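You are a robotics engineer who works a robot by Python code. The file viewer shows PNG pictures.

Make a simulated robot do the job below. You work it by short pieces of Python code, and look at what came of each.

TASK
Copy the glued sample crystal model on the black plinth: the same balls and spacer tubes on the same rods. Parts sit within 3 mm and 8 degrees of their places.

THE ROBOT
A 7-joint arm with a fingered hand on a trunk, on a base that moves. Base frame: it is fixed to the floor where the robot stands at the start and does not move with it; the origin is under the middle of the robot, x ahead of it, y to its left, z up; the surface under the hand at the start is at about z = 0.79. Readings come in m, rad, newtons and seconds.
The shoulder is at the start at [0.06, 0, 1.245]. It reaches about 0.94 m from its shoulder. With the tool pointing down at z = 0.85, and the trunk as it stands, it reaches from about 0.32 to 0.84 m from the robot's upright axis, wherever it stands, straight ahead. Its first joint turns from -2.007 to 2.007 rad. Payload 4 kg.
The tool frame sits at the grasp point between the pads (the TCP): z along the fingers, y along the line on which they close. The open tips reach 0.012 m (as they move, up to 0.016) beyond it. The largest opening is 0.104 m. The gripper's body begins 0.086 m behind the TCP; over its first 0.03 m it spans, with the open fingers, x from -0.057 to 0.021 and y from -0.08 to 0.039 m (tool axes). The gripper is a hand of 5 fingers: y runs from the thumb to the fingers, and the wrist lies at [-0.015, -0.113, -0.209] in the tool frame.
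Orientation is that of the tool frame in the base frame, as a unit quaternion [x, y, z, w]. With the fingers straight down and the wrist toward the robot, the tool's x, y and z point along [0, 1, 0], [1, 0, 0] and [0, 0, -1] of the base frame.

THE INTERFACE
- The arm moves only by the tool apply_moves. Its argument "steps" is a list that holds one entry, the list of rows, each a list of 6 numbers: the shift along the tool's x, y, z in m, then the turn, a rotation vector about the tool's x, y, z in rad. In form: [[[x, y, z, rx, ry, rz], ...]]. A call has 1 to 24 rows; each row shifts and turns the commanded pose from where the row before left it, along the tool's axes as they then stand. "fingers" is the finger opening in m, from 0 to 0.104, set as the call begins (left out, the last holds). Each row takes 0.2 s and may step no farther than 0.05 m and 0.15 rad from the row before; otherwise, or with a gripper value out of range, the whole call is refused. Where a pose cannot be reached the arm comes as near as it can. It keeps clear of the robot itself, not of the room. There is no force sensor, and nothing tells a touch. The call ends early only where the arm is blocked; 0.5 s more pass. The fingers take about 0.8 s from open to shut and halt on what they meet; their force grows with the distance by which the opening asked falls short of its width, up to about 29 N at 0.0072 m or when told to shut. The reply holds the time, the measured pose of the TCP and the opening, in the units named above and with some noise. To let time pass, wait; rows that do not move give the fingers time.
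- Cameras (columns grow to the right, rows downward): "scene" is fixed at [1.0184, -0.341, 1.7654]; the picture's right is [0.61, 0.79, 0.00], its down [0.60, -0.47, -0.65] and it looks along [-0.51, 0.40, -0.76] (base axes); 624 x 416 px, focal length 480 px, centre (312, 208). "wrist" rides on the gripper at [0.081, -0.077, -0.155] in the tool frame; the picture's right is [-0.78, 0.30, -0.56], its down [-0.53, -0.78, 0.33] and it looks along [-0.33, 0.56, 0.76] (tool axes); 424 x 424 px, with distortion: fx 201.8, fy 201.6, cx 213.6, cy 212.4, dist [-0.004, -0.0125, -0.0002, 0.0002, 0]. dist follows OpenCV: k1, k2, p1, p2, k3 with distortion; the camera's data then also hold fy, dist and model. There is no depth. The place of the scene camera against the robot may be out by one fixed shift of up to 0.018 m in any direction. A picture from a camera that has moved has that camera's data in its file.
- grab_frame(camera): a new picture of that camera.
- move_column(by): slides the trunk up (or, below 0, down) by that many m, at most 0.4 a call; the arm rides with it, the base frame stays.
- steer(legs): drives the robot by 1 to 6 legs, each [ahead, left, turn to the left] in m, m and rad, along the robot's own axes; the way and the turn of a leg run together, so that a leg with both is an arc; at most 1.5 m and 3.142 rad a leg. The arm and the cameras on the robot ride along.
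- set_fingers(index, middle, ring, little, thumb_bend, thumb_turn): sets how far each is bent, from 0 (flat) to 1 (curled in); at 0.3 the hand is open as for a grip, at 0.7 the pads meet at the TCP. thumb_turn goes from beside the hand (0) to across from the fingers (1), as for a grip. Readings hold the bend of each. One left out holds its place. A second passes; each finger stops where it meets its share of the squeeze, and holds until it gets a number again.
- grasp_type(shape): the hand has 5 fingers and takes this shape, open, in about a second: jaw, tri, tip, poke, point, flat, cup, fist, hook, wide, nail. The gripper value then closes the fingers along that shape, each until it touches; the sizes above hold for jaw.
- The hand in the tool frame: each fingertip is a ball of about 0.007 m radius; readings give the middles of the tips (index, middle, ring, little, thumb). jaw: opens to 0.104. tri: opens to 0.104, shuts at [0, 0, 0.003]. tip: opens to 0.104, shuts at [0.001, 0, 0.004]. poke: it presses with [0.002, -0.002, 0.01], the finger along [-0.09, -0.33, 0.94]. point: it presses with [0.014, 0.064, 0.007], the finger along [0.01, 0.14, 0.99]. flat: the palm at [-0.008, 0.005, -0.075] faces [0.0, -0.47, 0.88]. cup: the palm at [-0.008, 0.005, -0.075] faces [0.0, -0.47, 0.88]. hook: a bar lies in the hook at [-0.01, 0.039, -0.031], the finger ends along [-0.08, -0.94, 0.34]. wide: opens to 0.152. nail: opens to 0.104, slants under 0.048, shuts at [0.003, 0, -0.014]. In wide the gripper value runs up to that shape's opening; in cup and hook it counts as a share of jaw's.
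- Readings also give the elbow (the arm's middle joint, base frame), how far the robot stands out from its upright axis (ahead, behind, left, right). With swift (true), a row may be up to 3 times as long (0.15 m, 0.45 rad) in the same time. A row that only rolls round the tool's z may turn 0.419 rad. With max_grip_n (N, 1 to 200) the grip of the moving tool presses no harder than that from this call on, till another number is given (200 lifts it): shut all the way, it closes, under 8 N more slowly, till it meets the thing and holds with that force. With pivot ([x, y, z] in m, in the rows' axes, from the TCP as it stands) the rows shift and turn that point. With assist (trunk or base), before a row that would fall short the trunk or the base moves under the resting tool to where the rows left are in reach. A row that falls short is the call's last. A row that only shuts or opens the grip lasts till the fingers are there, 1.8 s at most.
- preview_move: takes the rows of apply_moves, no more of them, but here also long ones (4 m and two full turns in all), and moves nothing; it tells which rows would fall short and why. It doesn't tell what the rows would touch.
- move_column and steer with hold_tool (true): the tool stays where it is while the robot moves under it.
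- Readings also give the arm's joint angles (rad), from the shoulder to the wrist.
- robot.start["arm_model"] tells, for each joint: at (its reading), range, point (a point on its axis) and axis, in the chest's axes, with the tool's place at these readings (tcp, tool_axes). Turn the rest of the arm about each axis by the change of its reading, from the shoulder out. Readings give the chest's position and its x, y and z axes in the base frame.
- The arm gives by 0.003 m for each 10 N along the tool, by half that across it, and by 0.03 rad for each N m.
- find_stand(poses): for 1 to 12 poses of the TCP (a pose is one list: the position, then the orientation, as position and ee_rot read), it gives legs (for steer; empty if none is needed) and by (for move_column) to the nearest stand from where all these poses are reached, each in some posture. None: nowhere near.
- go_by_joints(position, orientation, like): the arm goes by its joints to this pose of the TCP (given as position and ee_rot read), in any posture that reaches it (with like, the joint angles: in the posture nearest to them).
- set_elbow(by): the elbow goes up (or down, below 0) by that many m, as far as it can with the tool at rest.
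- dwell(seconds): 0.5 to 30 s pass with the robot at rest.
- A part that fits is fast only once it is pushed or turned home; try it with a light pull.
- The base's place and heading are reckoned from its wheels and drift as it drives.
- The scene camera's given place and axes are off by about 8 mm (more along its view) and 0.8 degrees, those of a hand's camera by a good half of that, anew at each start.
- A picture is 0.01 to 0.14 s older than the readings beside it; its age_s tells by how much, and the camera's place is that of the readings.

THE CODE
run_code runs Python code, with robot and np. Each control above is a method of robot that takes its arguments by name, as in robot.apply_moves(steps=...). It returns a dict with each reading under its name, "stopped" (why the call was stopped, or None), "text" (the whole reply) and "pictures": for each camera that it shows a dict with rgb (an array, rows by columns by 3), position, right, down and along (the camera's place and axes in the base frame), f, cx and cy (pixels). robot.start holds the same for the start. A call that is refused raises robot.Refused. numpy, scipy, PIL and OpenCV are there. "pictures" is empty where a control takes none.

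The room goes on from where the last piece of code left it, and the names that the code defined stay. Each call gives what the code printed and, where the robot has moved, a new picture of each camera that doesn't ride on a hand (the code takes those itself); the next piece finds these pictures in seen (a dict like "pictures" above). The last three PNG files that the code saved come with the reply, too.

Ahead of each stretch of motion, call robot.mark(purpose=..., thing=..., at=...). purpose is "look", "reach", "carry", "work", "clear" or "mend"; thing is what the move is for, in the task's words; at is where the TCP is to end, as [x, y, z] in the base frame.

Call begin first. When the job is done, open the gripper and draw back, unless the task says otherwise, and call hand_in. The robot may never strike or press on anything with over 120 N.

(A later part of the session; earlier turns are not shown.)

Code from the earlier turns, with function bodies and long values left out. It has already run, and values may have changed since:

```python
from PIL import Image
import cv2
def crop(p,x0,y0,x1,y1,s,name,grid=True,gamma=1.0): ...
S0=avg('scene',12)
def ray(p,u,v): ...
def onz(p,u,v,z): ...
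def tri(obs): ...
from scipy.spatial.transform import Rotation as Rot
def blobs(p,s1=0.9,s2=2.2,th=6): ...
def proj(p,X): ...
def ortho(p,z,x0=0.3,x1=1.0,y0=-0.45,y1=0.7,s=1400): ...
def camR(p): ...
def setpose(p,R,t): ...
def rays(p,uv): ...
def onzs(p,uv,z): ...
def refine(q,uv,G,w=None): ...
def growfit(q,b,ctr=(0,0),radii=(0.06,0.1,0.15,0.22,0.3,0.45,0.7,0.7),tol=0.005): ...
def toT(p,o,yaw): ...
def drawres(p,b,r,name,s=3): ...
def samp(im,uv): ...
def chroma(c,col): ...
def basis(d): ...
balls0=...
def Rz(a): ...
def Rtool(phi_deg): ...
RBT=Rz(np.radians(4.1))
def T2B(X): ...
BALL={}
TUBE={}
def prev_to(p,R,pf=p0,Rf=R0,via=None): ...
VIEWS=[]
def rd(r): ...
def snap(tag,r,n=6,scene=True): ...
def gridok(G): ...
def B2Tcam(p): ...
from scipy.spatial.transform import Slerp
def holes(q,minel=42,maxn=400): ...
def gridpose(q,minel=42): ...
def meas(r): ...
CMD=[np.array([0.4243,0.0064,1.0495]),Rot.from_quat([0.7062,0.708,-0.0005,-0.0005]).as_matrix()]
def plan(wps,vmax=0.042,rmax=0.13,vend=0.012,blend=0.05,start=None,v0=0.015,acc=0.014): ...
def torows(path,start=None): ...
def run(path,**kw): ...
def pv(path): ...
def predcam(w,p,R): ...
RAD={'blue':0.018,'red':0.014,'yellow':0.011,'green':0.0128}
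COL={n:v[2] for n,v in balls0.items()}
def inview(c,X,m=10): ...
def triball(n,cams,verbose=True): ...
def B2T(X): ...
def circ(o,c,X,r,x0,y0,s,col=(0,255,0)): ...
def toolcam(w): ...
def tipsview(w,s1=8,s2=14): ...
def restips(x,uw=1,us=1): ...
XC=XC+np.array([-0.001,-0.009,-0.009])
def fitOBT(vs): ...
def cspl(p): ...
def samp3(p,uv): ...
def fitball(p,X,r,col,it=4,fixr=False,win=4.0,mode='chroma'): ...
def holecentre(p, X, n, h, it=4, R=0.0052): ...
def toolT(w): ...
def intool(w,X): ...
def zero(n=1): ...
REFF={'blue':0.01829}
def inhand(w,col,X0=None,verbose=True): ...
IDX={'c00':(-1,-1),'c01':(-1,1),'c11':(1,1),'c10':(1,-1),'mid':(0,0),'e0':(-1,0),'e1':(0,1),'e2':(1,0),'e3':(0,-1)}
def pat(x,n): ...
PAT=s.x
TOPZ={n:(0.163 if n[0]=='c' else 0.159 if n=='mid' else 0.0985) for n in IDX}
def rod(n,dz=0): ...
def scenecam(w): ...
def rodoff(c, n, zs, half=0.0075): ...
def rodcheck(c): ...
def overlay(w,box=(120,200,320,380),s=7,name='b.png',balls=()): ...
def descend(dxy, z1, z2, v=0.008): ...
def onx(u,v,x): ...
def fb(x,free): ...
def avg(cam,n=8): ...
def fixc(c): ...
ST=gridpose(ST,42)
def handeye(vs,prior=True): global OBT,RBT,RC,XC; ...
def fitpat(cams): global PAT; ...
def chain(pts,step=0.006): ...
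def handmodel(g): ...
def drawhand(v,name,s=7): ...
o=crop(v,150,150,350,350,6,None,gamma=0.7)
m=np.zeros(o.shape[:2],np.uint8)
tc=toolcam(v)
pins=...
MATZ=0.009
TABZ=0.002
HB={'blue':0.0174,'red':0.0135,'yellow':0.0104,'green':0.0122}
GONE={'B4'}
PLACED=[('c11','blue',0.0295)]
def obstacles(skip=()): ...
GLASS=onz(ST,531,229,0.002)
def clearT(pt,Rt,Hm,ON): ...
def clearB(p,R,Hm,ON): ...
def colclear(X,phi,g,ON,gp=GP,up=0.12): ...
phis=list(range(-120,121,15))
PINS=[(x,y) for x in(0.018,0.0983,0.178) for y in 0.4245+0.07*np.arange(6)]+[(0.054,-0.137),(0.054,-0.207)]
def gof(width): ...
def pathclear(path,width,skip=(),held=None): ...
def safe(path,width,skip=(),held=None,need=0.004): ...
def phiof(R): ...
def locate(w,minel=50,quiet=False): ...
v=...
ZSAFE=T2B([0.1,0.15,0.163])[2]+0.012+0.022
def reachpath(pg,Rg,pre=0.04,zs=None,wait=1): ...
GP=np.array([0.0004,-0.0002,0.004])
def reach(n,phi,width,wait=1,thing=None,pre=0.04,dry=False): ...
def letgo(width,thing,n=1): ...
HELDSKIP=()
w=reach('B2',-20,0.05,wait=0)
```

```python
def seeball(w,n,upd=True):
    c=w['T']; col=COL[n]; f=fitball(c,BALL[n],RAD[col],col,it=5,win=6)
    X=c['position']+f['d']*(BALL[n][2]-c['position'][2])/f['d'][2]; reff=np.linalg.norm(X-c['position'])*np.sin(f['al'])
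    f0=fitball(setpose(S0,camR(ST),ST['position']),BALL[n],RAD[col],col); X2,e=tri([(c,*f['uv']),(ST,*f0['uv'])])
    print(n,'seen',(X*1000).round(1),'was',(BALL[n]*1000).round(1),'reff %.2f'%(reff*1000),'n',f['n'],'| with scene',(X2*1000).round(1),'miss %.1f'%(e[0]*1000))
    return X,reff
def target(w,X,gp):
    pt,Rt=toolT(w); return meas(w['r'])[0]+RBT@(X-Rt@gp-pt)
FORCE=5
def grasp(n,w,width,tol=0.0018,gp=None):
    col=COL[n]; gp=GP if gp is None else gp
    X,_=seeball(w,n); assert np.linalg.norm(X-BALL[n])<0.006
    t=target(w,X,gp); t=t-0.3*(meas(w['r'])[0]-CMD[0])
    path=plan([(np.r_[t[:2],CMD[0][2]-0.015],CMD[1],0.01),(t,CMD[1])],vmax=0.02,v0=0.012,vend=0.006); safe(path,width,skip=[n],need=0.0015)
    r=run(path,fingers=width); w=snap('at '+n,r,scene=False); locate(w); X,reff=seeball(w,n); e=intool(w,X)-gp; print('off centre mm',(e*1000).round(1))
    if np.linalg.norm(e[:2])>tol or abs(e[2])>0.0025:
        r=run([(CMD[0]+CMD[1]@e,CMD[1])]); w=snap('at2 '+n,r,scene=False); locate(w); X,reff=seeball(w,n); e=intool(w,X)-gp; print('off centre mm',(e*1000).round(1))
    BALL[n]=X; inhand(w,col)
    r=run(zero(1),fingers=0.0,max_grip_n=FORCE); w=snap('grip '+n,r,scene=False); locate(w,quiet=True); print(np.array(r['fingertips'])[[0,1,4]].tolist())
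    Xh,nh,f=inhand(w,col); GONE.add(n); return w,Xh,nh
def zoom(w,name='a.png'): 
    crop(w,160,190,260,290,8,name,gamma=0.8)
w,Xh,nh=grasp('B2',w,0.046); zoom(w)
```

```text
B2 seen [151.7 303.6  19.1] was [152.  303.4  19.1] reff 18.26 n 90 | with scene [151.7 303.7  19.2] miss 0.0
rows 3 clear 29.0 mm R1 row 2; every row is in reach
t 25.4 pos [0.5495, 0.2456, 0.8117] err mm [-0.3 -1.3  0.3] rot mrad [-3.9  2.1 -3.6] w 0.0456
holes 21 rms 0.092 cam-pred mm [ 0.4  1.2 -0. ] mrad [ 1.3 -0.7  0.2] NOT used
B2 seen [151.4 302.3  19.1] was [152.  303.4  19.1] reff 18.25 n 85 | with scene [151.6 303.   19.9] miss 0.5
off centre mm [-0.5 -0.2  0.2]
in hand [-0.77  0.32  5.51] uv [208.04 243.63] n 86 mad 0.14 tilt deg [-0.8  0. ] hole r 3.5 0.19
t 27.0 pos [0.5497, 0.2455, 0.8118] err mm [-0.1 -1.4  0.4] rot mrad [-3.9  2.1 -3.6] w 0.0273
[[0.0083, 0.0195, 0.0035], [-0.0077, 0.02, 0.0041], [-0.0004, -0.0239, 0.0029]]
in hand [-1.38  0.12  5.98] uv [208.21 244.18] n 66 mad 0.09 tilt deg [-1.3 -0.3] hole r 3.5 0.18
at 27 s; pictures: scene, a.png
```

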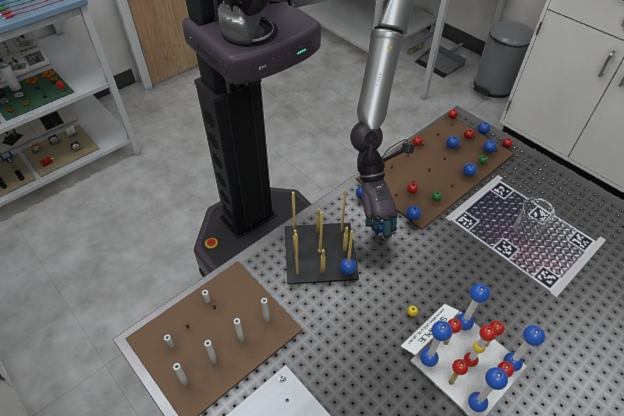

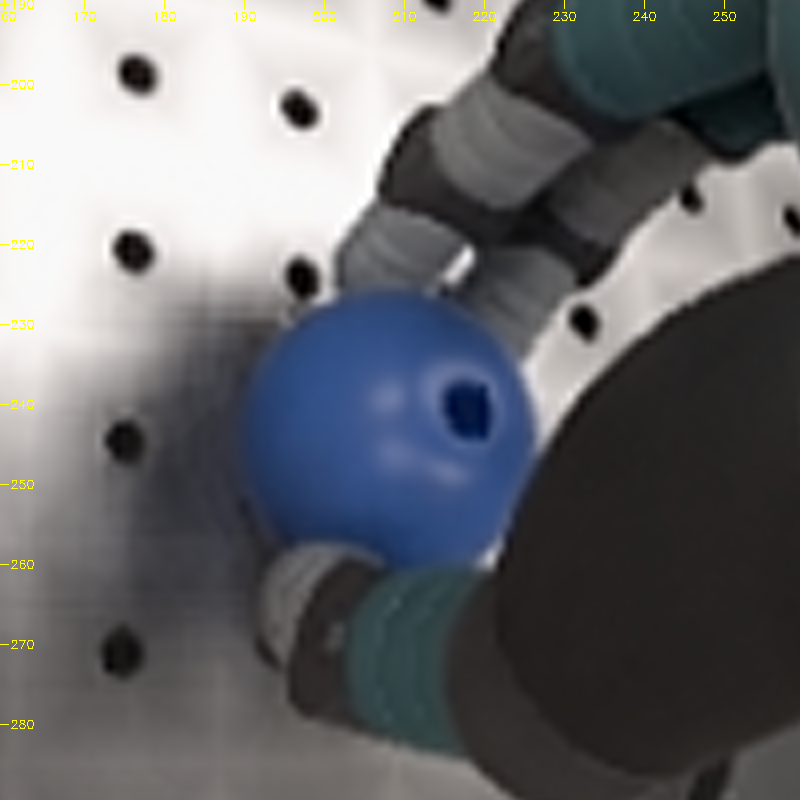

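```python
def held(w,col,zg,verbose=True):
    X,n,f=inhand(w,col,verbose=False); d=f['d']; tips=np.array(w['r']['fingertips']); re=RAD[col]+0.0057
    yf=(tips[4,1]+re+tips[:2,1].mean()-np.sqrt(re**2-0.0087**2))/2
    ts=np.array([0,(zg-X[2])/d[2],(yf-X[1])/d[1]]); ws=1/np.array([0.0018*0.018/RAD[col],0.0009,0.0016])**2; t=(ts*ws).sum()/ws.sum(); Y=X+t*d
    if verbose: print('held',(Y*1000).round(2),'depth votes',(ts*1000).round(1),'uv',f['uv'].round(2),'n',f['n'],'tilt',np.degrees(n[:2]).round(1))
    return Y,n
HOLD={}
def carrypath(pp,Rp,lift=0.05,zs=None,gap=0.018):
    p=CMD[0]; d=pp-p; d[2]=0; L=np.linalg.norm(d); u=d/L; zs=zs or max(pp[2]+gap,ZSAFE+0.008)
    c=T2B(np.r_[PAT[:2],0]); s=[t for t in np.arange(0,L,0.01) if np.linalg.norm((p+u*t-c)[:2])<0.16]; t1=min(s)
    if t1>0.10: 
        wps=[(p+[0,0,lift+0.04],CMD[1],0.045),(np.r_[(p+u*t1)[:2],zs],Slerp([0,1],Rot.from_matrix([CMD[1],Rp]))(min(1,t1/L*1.1)).as_matrix(),0.06)]
    else: wps=[(np.r_[p[:2],zs],CMD[1],0.04)]
    wps+=[(np.r_[pp[:2],zs],Rp,0.03),(pp,Rp)]
    return plan(wps,v0=0.008,vend=0.007)
def carry(n,w,rn,phi,gap=0.010,zs=None):
    col=COL[n]; zg=intool(w,BALL[n])[2]; Xh,nh=held(w,col,zg); HOLD.update(n=n,col=col,zg=zg,rn=rn)
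    Rp=Rtool(phi); pp=T2B(rod(rn,HB[col]+gap))-Rp@Xh; path=carrypath(pp,Rp,zs=zs)
    safe(path[1:],w['r']['width'],skip=[n],held=np.r_[Xh,RAD[col]],need=0.003)
    robot.mark(purpose='carry',thing=col+' ball',at=[float(x) for x in T2B(np.r_[pat(PAT,rn),ZREL(rn,col)])-Rp@Xh])
    r=run(path); w=snap('hover '+rn,r); locate(w); return w,align(w)
def ZREL(rn,col): return 0.108 if rn[0]=='c' else 0.104 if rn=='mid' else 0.091
def align(w):
    Xh,nh=held(w,HOLD['col'],HOLD['zg']); pt,Rt=toolT(w); XT=pt+Rt@Xh; ax=Rt@nh; e=XT-rod(HOLD['rn']); HOLD['Xh']=Xh
    print('ball-rod mm',(e*1000).round(2),'axis deg',np.degrees(ax[:2]).round(1)); rodcheck(w['T']); overlay(w,balls=[(XT,RAD[HOLD['col']])]); return e,ax
w,(e,ax)=carry('B2',w,'c01',-15)
```

```text
held [-0.59 -0.7   4.34] depth votes [ 0.  -2.1 -3.3] uv [208.21 244.18] n 66 tilt [-1.3 -0.3]
rows 9 clear 8.4 mm c01 row 8; every row is in reach
t 29.5 pos [0.4897, 0.1699, 0.9845] err mm [-1.1  0.9  1.2] rot mrad [-0.8  4.4 -2. ] w 0.0284
holes 105 rms 0.079 cam-pred mm [ 0.3 -1.6 -0.6] mrad [ 1.1 -1.8  0.7] used
held [-0.3  -0.78  4.11] depth votes [ 0.   0.  -0.9] uv [208.07 244.07] n 60 tilt [-1.2  0.8]
ball-rod mm [-0.36 -0.12 28.2 ] axis deg [ 0.5 -1.5]
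 c00 -0.03(10,w6.2) c01 -0.16(10,w6.0) e0 -0.23(3,w6.3)
at 30 s; pictures: scene, b.png
```

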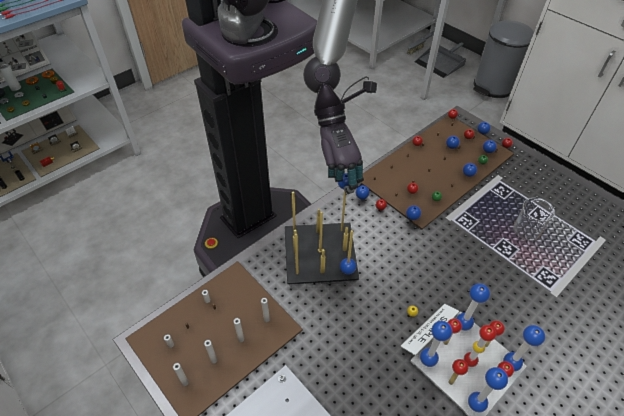

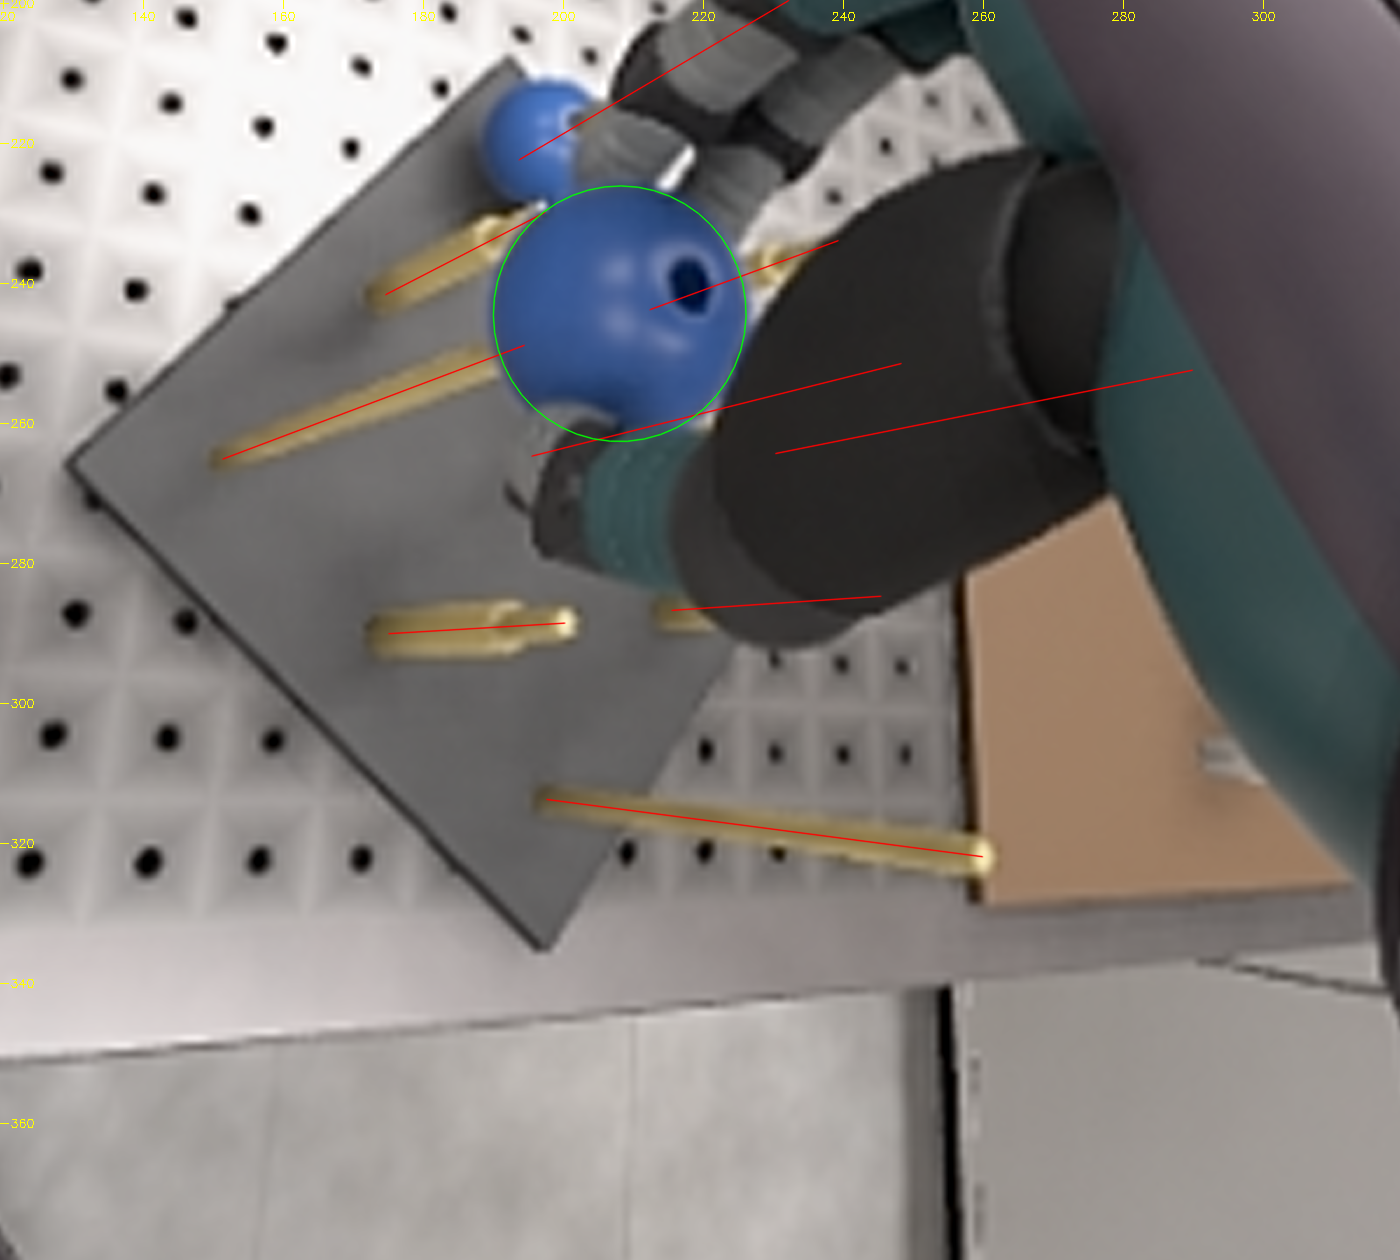

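```python
def enter(w,e,ax,depth=0.011,keep=0.5):
    col=HOLD['col']; hb=HB[col]; eb=e[:2]-0.6*hb*ax[:2]
    err=RBT.T@(meas(w['r'])[0]-CMD[0]); dxy=-eb+keep*err[:2]; gap=e[2]-hb
    r=run(descend(dxy,max(gap-0.003,0.003),gap+depth-keep*err[2],v=0.006)); w2=snap('in '+HOLD['rn'],r,scene=False); locate(w2)
    X0=HOLD['Xh'].copy(); e2,ax2=align(w2); sh=np.linalg.norm(HOLD['Xh']-X0); tl=np.degrees(np.linalg.norm((ax2-ax)[:2])); dz=r['position'][2]-CMD[0][2]
    ok=sh<0.002 and tl<6 and dz<0.0025 and np.linalg.norm(e2[:2])<0.0018
    print('shift in hand %.1f mm, tilt change %.1f, dz %.1f'%(sh*1000,tl,dz*1000),'ENTERED' if ok else 'DOUBT'); return w2,e2,ok
def slide(w,e,z=None):
    rn,col=HOLD['rn'],HOLD['col']; z=ZREL(rn,col) if z is None else z; dz=z-(TOPZ[rn]+e[2])
    path=plan([(CMD[0]+[0,0,dz],CMD[1])],vmax=0.016,v0=0.008,vend=0.008)
    c=pathclear(path,w['r']['width']+0.008,skip=[rn,HOLD['n']]); print('clear',c); assert c[0]>0.003
    r=run(path); w2=snap('down '+rn,r,n=3,scene=False); locate(w2,quiet=True)
    Xh,nh=held(w2,col,HOLD['zg']); pt,Rt=toolT(w2); XT=pt+Rt@Xh; print('ball-rod',((XT-rod(rn))*1000).round(2),'z',XT[2].round(4)); overlay(w2,balls=[(XT,RAD[col])]); return w2
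w,e,ok=enter(w,e,ax)
if ok: w=slide(w,e)
```

```text
t 30.9 pos [0.49, 0.1689, 0.9616] err mm [-0.7 -0.4 -0.5] rot mrad [-0.8  4.4 -3.6] w 0.0284
holes 92 rms 0.081 cam-pred mm [ 0.6 -0.4  0.3] mrad [ 1.8 -1.3  0.7] used
held [-0.31 -0.79  4.08] depth votes [ 0.   0.3 -0.7] uv [208.09 244.08] n 66 tilt [-1.2  1. ]
ball-rod mm [0.08 0.17 6.2 ] axis deg [ 0.7 -1.6]
 c00 0.05(10,w6.3) c01 -0.15(7,w6.0) e0 -0.04(3,w6.3) e3 -1.37(2,w4.5)
shift in hand 0.0 mm, tilt change 0.3, dz -0.5 ENTERED
clear (np.float64(0.019885514134971156), 'e1', 4)
t 32.2 pos [0.4899, 0.1707, 0.9019] err mm [-0.8  1.4  1. ] rot mrad [-2.4  3.2 -3.6] w 0.0287
held [-0.72 -0.01  4.04] depth votes [ 0.  -0.4 -2.2] uv [208.68 243.6 ] n 55 tilt [-1.7 -3.6]
ball-rod [ -0.06   0.64 -53.82] z 0.1092
at 32 s; pictures: scene, b.png
```

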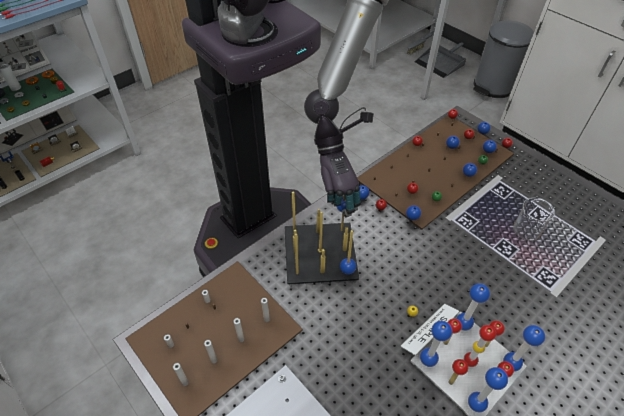

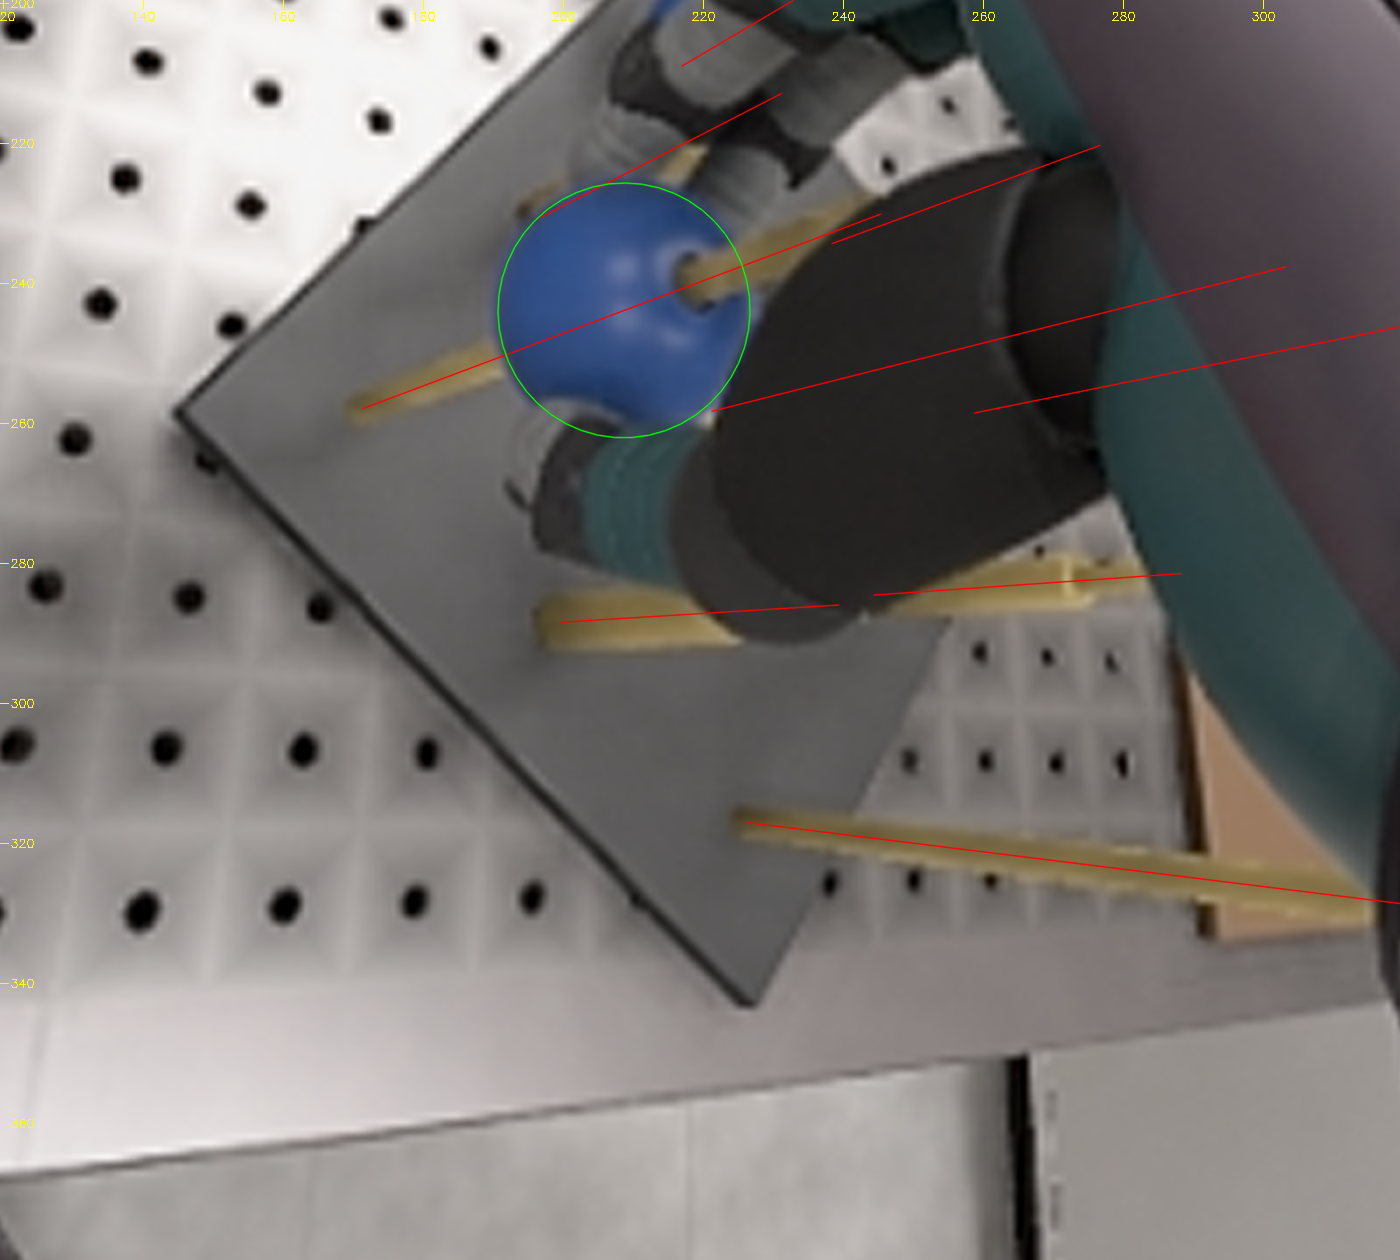

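```python
def release(width,z):
    r=letgo(width,HOLD['col']+' ball' if HOLD['col'] in RAD else 'spacer tube'); PLACED.append((HOLD['rn'],HOLD['col'],z)); return r
release(0.050,0.0295)
w=reach('B1',-50,0.05,wait=0)
w,Xh,nh=grasp('B1',w,0.046); zoom(w)
assert np.degrees(np.linalg.norm(nh[:2]))<5
w,(e,ax)=carry('B1',w,'c00',-45)
```

```text
t 33.5 pos [0.4897, 0.1722, 0.9013] err mm [-1.   2.9  0.4] rot mrad [-0.8  4.4 -3.6] w 0.0499
rows 13 clear 14.1 mm c01 row 0; every row is in reach
t 36.6 pos [0.4303, 0.2917, 0.8521] err mm [ 0.6 -0.8  0.2] rot mrad [ 0.7 -1.9 -2.1] w 0.0499
holes 14 rms 0.056 cam-pred mm [ 0.9  0.6 -0.3] mrad [-2.8  3.2 -0.5] NOT used
B1 seen [ 35.9 356.9  19.4] was [ 35.6 357.6  19.4] reff 18.24 n 90 | with scene [ 36.  357.2  20. ] miss 0.0
rows 3 clear 24.1 mm R1 row 2; every row is in reach
t 37.6 pos [0.4286, 0.2925, 0.8137] err mm [-1.2  0.6  1.9] rot mrad [ 0.7 -1.9 -2.1] w 0.0458
B1 seen [ 35.2 357.1  19.4] was [ 35.6 357.6  19.4] reff 18.15 n 86 | with scene [ 35.5 357.4  19.7] miss 0.3
off centre mm [0.1 0.9 1.8]
in hand [-0.54  1.8   8.  ] uv [207.02 242.77] n 87 mad 0.12 tilt deg [0.2 0.1] hole r 3.3 0.27
t 38.8 pos [0.4287, 0.2926, 0.8135] err mm [-1.1  0.7  1.7] rot mrad [ 0.7 -1.9 -2.1] w 0.0303
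[[0.0088, 0.0193, 0.0037], [-0.0094, 0.0203, 0.0042], [-0.0002, -0.0248, 0.0024]]
in hand [-0.36  0.4   7.58] uv [206.66 243.78] n 71 mad 0.09 tilt deg [-0.6 -0.5] hole r 3.4 0.27
held [ 0.62 -0.63  5.5 ] depth votes [ 0.  -2.3 -5.1] uv [206.66 243.78] n 71 tilt [-0.6 -0.5]
rows 12 clear 8.4 mm c00 row 11; every row is in reach
t 42.0 pos [0.4207, 0.068, 0.9835] err mm [-2.6  0.1 -1. ] rot mrad [1.1 2.6 0.5] w 0.0304
holes 67 rms 0.063 cam-pred mm [-0.8  0.2 -1.4] mrad [-2.2 -0.5  2.5] used
held [ 1.19 -0.86  5.15] depth votes [ 0.   0.5 -2.1] uv [206.33 243.63] n 74 tilt [-0.5 -0.4]
ball-rod mm [-2.81  0.68 25.54] axis deg [-0.5 -0. ]
 c00 -0.04(9,w6.1) c01 -0.04(8,w5.9) c11 -0.18(10,w5.6) c10 -0.29(4,w5.8) mid 0.09(4,w5.8) e0 0.15(3,w6.8) e1 -0.04(3,w6.1) e2 -0.09(3,w5.6) e3 0.15(3,w6.3)
at 42 s; pictures: scene, a.png, b.png
```

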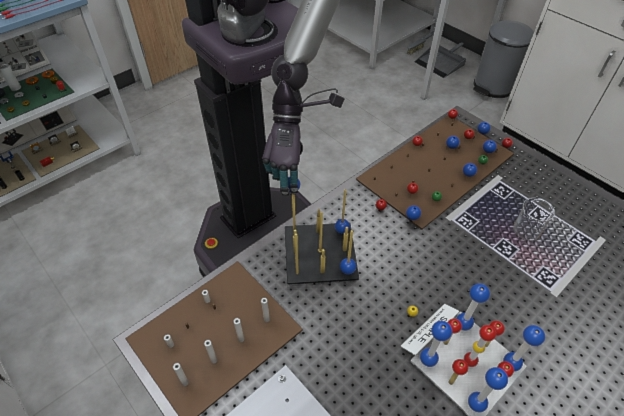

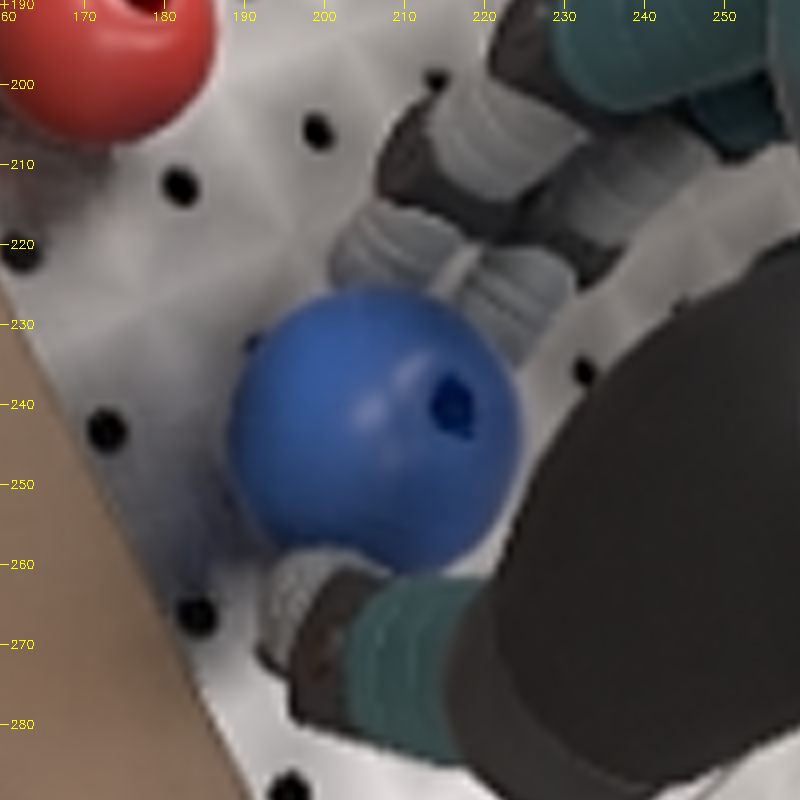

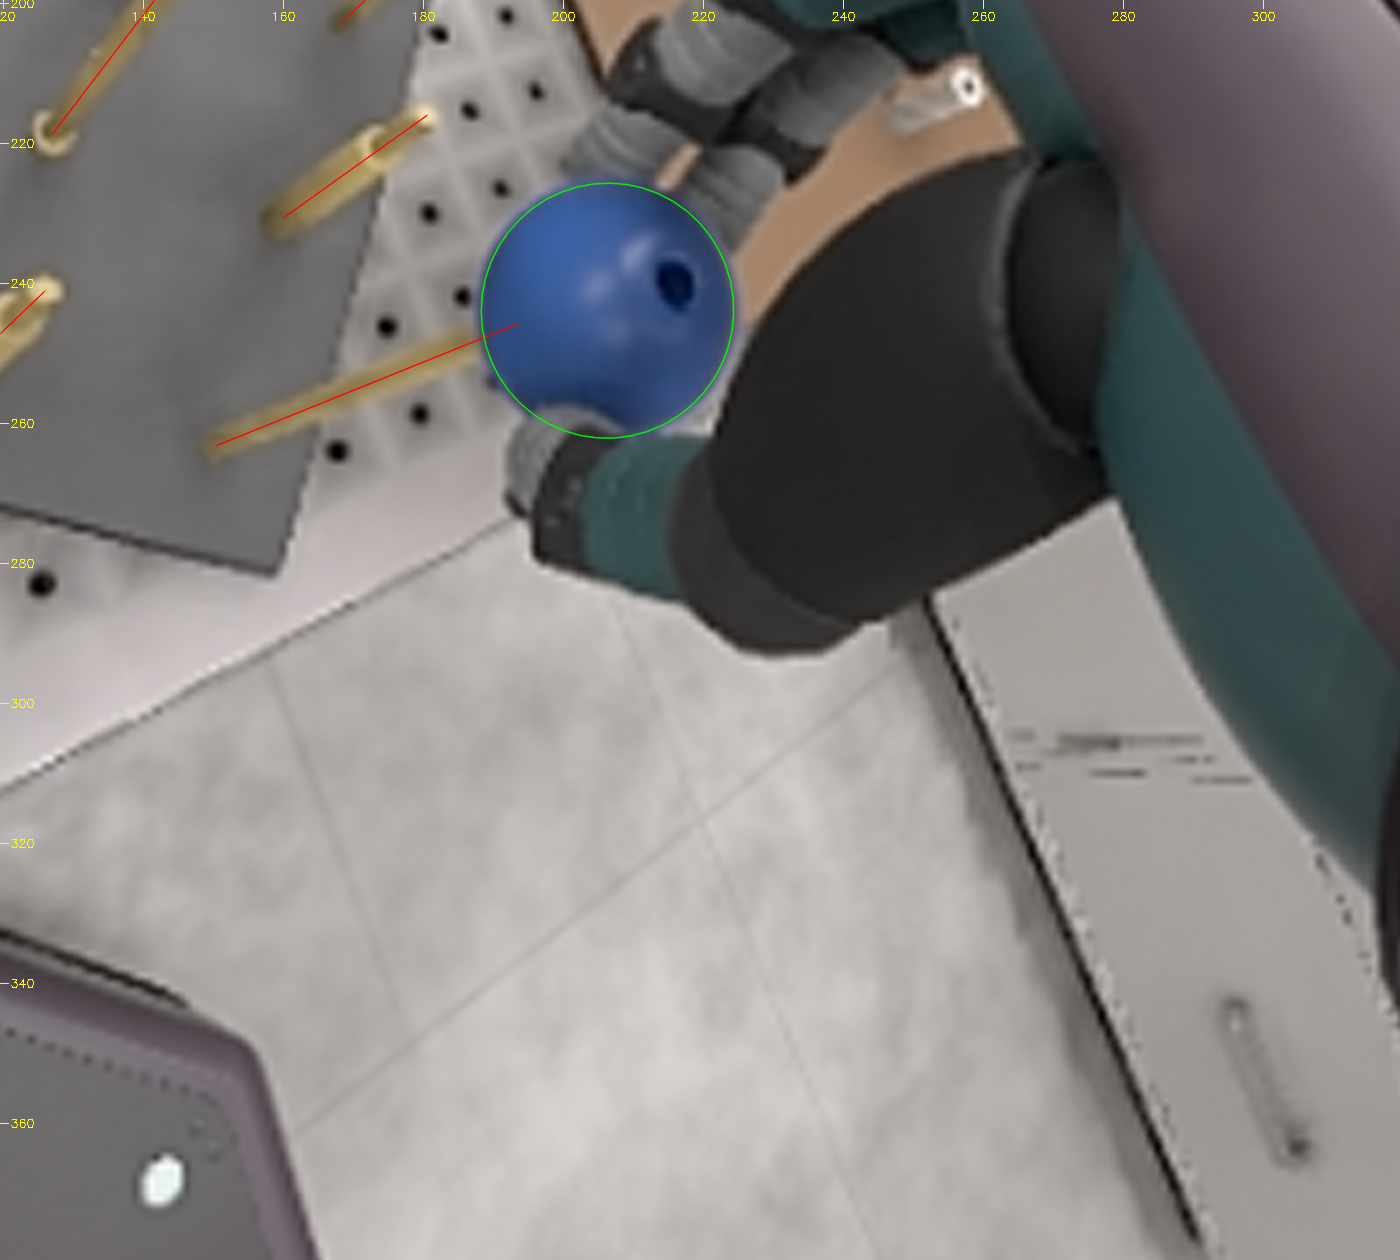

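```python
def nudge(w,e,ax,keep=0.25,gap=0.004):
    hb=HB[HOLD['col']]; eb=e[:2]-0.6*hb*ax[:2]; err=RBT.T@(meas(w['r'])[0]-CMD[0]); d=RBT@np.r_[-eb+keep*err[:2],-max(0,e[2]-hb-gap)]
    r=run([(CMD[0]+d,CMD[1])]); w=snap('near '+HOLD['rn'],r,scene=False); locate(w); return w,align(w)
def thread(w,e,ax,z=None,depth=0.011):
    for k in range(2):
        eb=np.linalg.norm(e[:2]-0.6*HB[HOLD['col']]*ax[:2])
        if eb>0.0014: w,(e,ax)=nudge(w,e,ax)
    assert np.linalg.norm(e[:2]-0.6*HB[HOLD['col']]*ax[:2])<0.0016
    w,e,ok=enter(w,e,ax,keep=0.3,depth=depth)
    if ok: w=slide(w,e,z)
    return w,e,ok
w,e,ok=thread(w,e,ax)
```

```text
t 42.7 pos [0.4233, 0.0684, 0.979] err mm [-2.1  1.  -1.4] rot mrad [-0.8  1.8  0.5] w 0.0304
holes 66 rms 0.075 cam-pred mm [-0.1 -0.6  0.5] mrad [-0.6 -0.7  1.9] used
held [ 1.21 -0.88  5.15] depth votes [ 0.   0.5 -2. ] uv [206.31 243.64] n 74 tilt [-0.6 -0.4]
ball-rod mm [ 0.53  0.38 22.77] axis deg [-0.6 -0. ]
 c00 -0.05(9,w6.1) c01 0.10(8,w6.0) c11 -0.12(10,w5.7) c10 -0.23(3,w5.8) mid 0.10(5,w5.9) e0 -0.20(3,w6.7) e1 0.02(3,w6.1) e2 -0.04(3,w5.6) e3 -0.00(3,w6.4)
t 44.2 pos [0.4242, 0.0683, 0.9637] err mm [0.  1.  0.1] rot mrad [1.1 2.6 0.5] w 0.0307
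holes 55 rms 0.068 cam-pred mm [-0.6 -0.7 -0. ] mrad [-1.5 -0.3  1.6] used
held [ 1.06 -1.09  5.27] depth votes [ 0.   0.5 -1.4] uv [206.3  243.92] n 72 tilt [-1.   0.2]
ball-rod mm [0.61 0.04 6.95] axis deg [-0.5 -0.8]
 c00 0.07(7,w6.1) c01 -0.05(8,w6.0) c11 -0.16(10,w5.6) c10 -0.16(3,w5.8) mid 0.02(5,w5.9) e0 0.16(3,w7.0) e1 -0.05(3,w6.1) e2 0.02(3,w5.7) e3 0.10(3,w6.0)
shift in hand 0.3 mm, tilt change 0.8, dz 0.1 ENTERED
clear (np.float64(0.01822285584237359), 'e3', 4)
t 45.6 pos [0.424, 0.067, 0.9031] err mm [-0.2 -0.3  1.4] rot mrad [-0.8  1.8  0.5] w 0.03
held [ 1.1  -1.22  5.5 ] depth votes [ 0.   0.3 -0.3] uv [206.1  244.06] n 67 tilt [-13.   -4.2]
ball-rod [  0.62  -0.12 -54.04] z 0.109
at 46 s; pictures: scene, b.png
```

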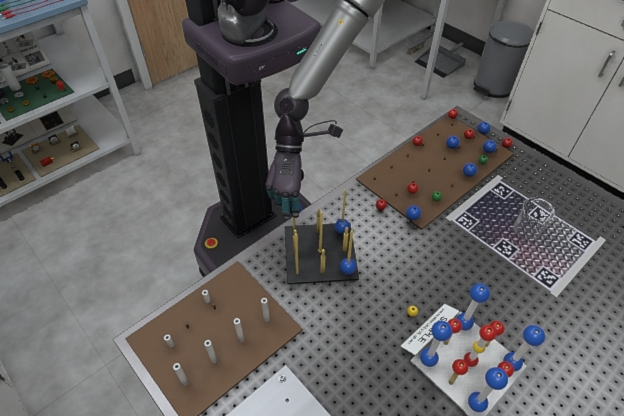

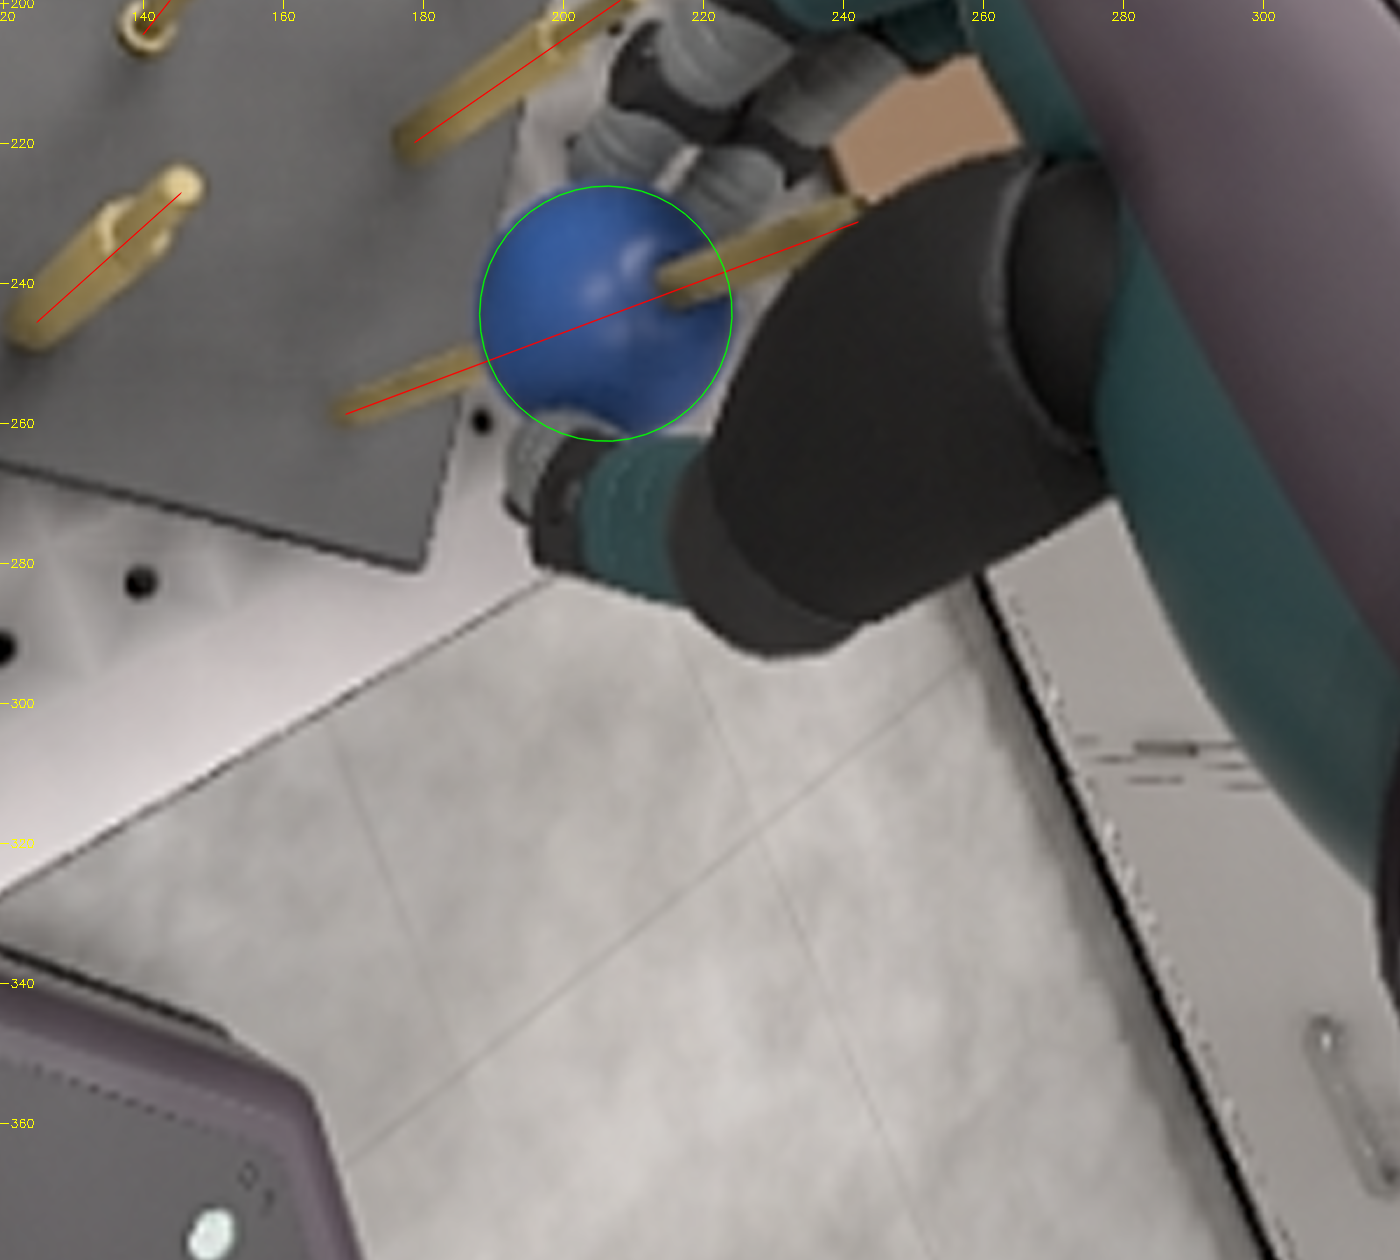

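```python
release(0.050,0.0295)
w=reach('B3',-5,0.05,wait=0); crop(w,0,0,424,424,2.5,'c.png')
w,Xh,nh=grasp('B3',w,0.046); zoom(w)
assert np.degrees(np.linalg.norm(nh[:2]))<5
w,(e,ax)=carry('B3',w,'c10',-5)
w,e,ok=thread(w,e,ax)
```

```text
t 47.2 pos [0.424, 0.0665, 0.9031] err mm [-0.2 -0.8  1.4] rot mrad [-0.8  1.8  0.5] w 0.0498
rows 15 clear 15.3 mm c00 row 0; every row is in reach
t 50.7 pos [0.5691, 0.3417, 0.8588] err mm [ 0.1 -1.1 -1. ] rot mrad [0. 0. 1.] w 0.0498
holes 20 rms 0.075 cam-pred mm [ 0.2 -0.   0.2] mrad [-0.9  0.3  0.9] NOT used
B3 seen [177.4 399.2  27.4] was [177.8 398.3  27.4] reff 18.32 n 90 | with scene [177.6 399.   26.9] miss 0.0
rows 3 clear 29.7 mm pin row 2; every row is in reach
t 51.8 pos [0.5683, 0.3444, 0.8204] err mm [-0.2  0.4  0.3] rot mrad [0. 0. 1.] w 0.0458
B3 seen [178.2 399.6  27.4] was [177.8 398.3  27.4] reff 18.45 n 88 | with scene [178.  399.2  27. ] miss 0.4
off centre mm [-0.2  1.1  0.6]
in hand [0.49 0.56 4.  ] uv [207.93 242.51] n 88 mad 0.08 tilt deg [-0.9 -0.3] hole r 3.4 0.18
t 53.2 pos [0.5683, 0.3442, 0.8204] err mm [-0.2  0.2  0.3] rot mrad [0. 0. 1.] w 0.0274
[[0.0084, 0.0203, 0.004], [-0.0089, 0.0206, 0.0034], [-0.0014, -0.024, 0.0027]]
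in hand [ 0.85 -1.06  3.91] uv [207.19 243.72] n 73 mad 0.09 tilt deg [-1.2  1.1] hole r 3.6 0.19
held [ 0.61 -0.81  4.41] depth votes [0.  0.9 0.3] uv [207.19 243.72] n 73 tilt [-1.2  1.1]
rows 14 clear 8.4 mm c10 row 13; every row is in reach
t 56.8 pos [0.5233, 0.0014, 0.9805] err mm [-0.6 -0.  -3. ] rot mrad [ 1.4 -1.5  1. ] w 0.0275
holes 90 rms 0.064 cam-pred mm [-0.8 -0.7  0.8] mrad [ 0.3 -1.1  1.6] used
held [ 0.99 -0.76  4.21] depth votes [ 0.   1.3 -0.1] uv [207.02 243.46] n 73 tilt [2.4 1.5]
ball-rod mm [-1.   -0.13 25.46] axis deg [1.7 2.1]
 c01 0.02(1,w5.9) c11 -0.10(10,w6.0) c10 -0.24(9,w5.6) mid -0.00(10,w6.0) e0 0.07(3,w9.3) e1 -0.08(3,w6.2) e2 -0.15(3,w5.7) e3 0.02(3,w7.3)
t 58.3 pos [0.5243, 0.0008, 0.9618] err mm [-0.7 -1.2 -1.7] rot mrad [ 1.4 -1.5  1. ] w 0.0263
holes 79 rms 0.078 cam-pred mm [-0.9  0.5 -0.3] mrad [ 0.9 -0.7  1.5] used
held [ 0.79 -1.08  4.42] depth votes [0.  1.2 1. ] uv [206.96 243.87] n 72 tilt [0.7 0. ]
ball-rod mm [-0.57  0.35  5.42] axis deg [-0.   0.5]
 c00 0.03(1,w5.8) c11 -0.08(10,w5.9) c10 -0.23(6,w5.6) mid -0.10(10,w6.0) e0 0.02(3,w9.1) e1 -0.02(3,w6.2) e2 -0.03(3,w5.6) e3 -0.18(3,w6.7)
shift in hand 0.4 mm, tilt change 2.3, dz -1.7 ENTERED
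clear (np.float64(0.031957093834560114), 'e3', 4)
t 59.6 pos [0.5234, 0.0006, 0.9023] err mm [-1.6 -1.4 -0.8] rot mrad [ 1.4 -1.5  1. ] w 0.0262
held [ 1.07 -0.99  4.39] depth votes [0.  1.2 0.7] uv [206.79 243.65] n 64 tilt [-4.3 -5.3]
ball-rod [-5.600e-01  1.000e-02 -5.356e+01] z 0.1094
at 60 s; pictures: scene, c.png, a.png, b.png
```

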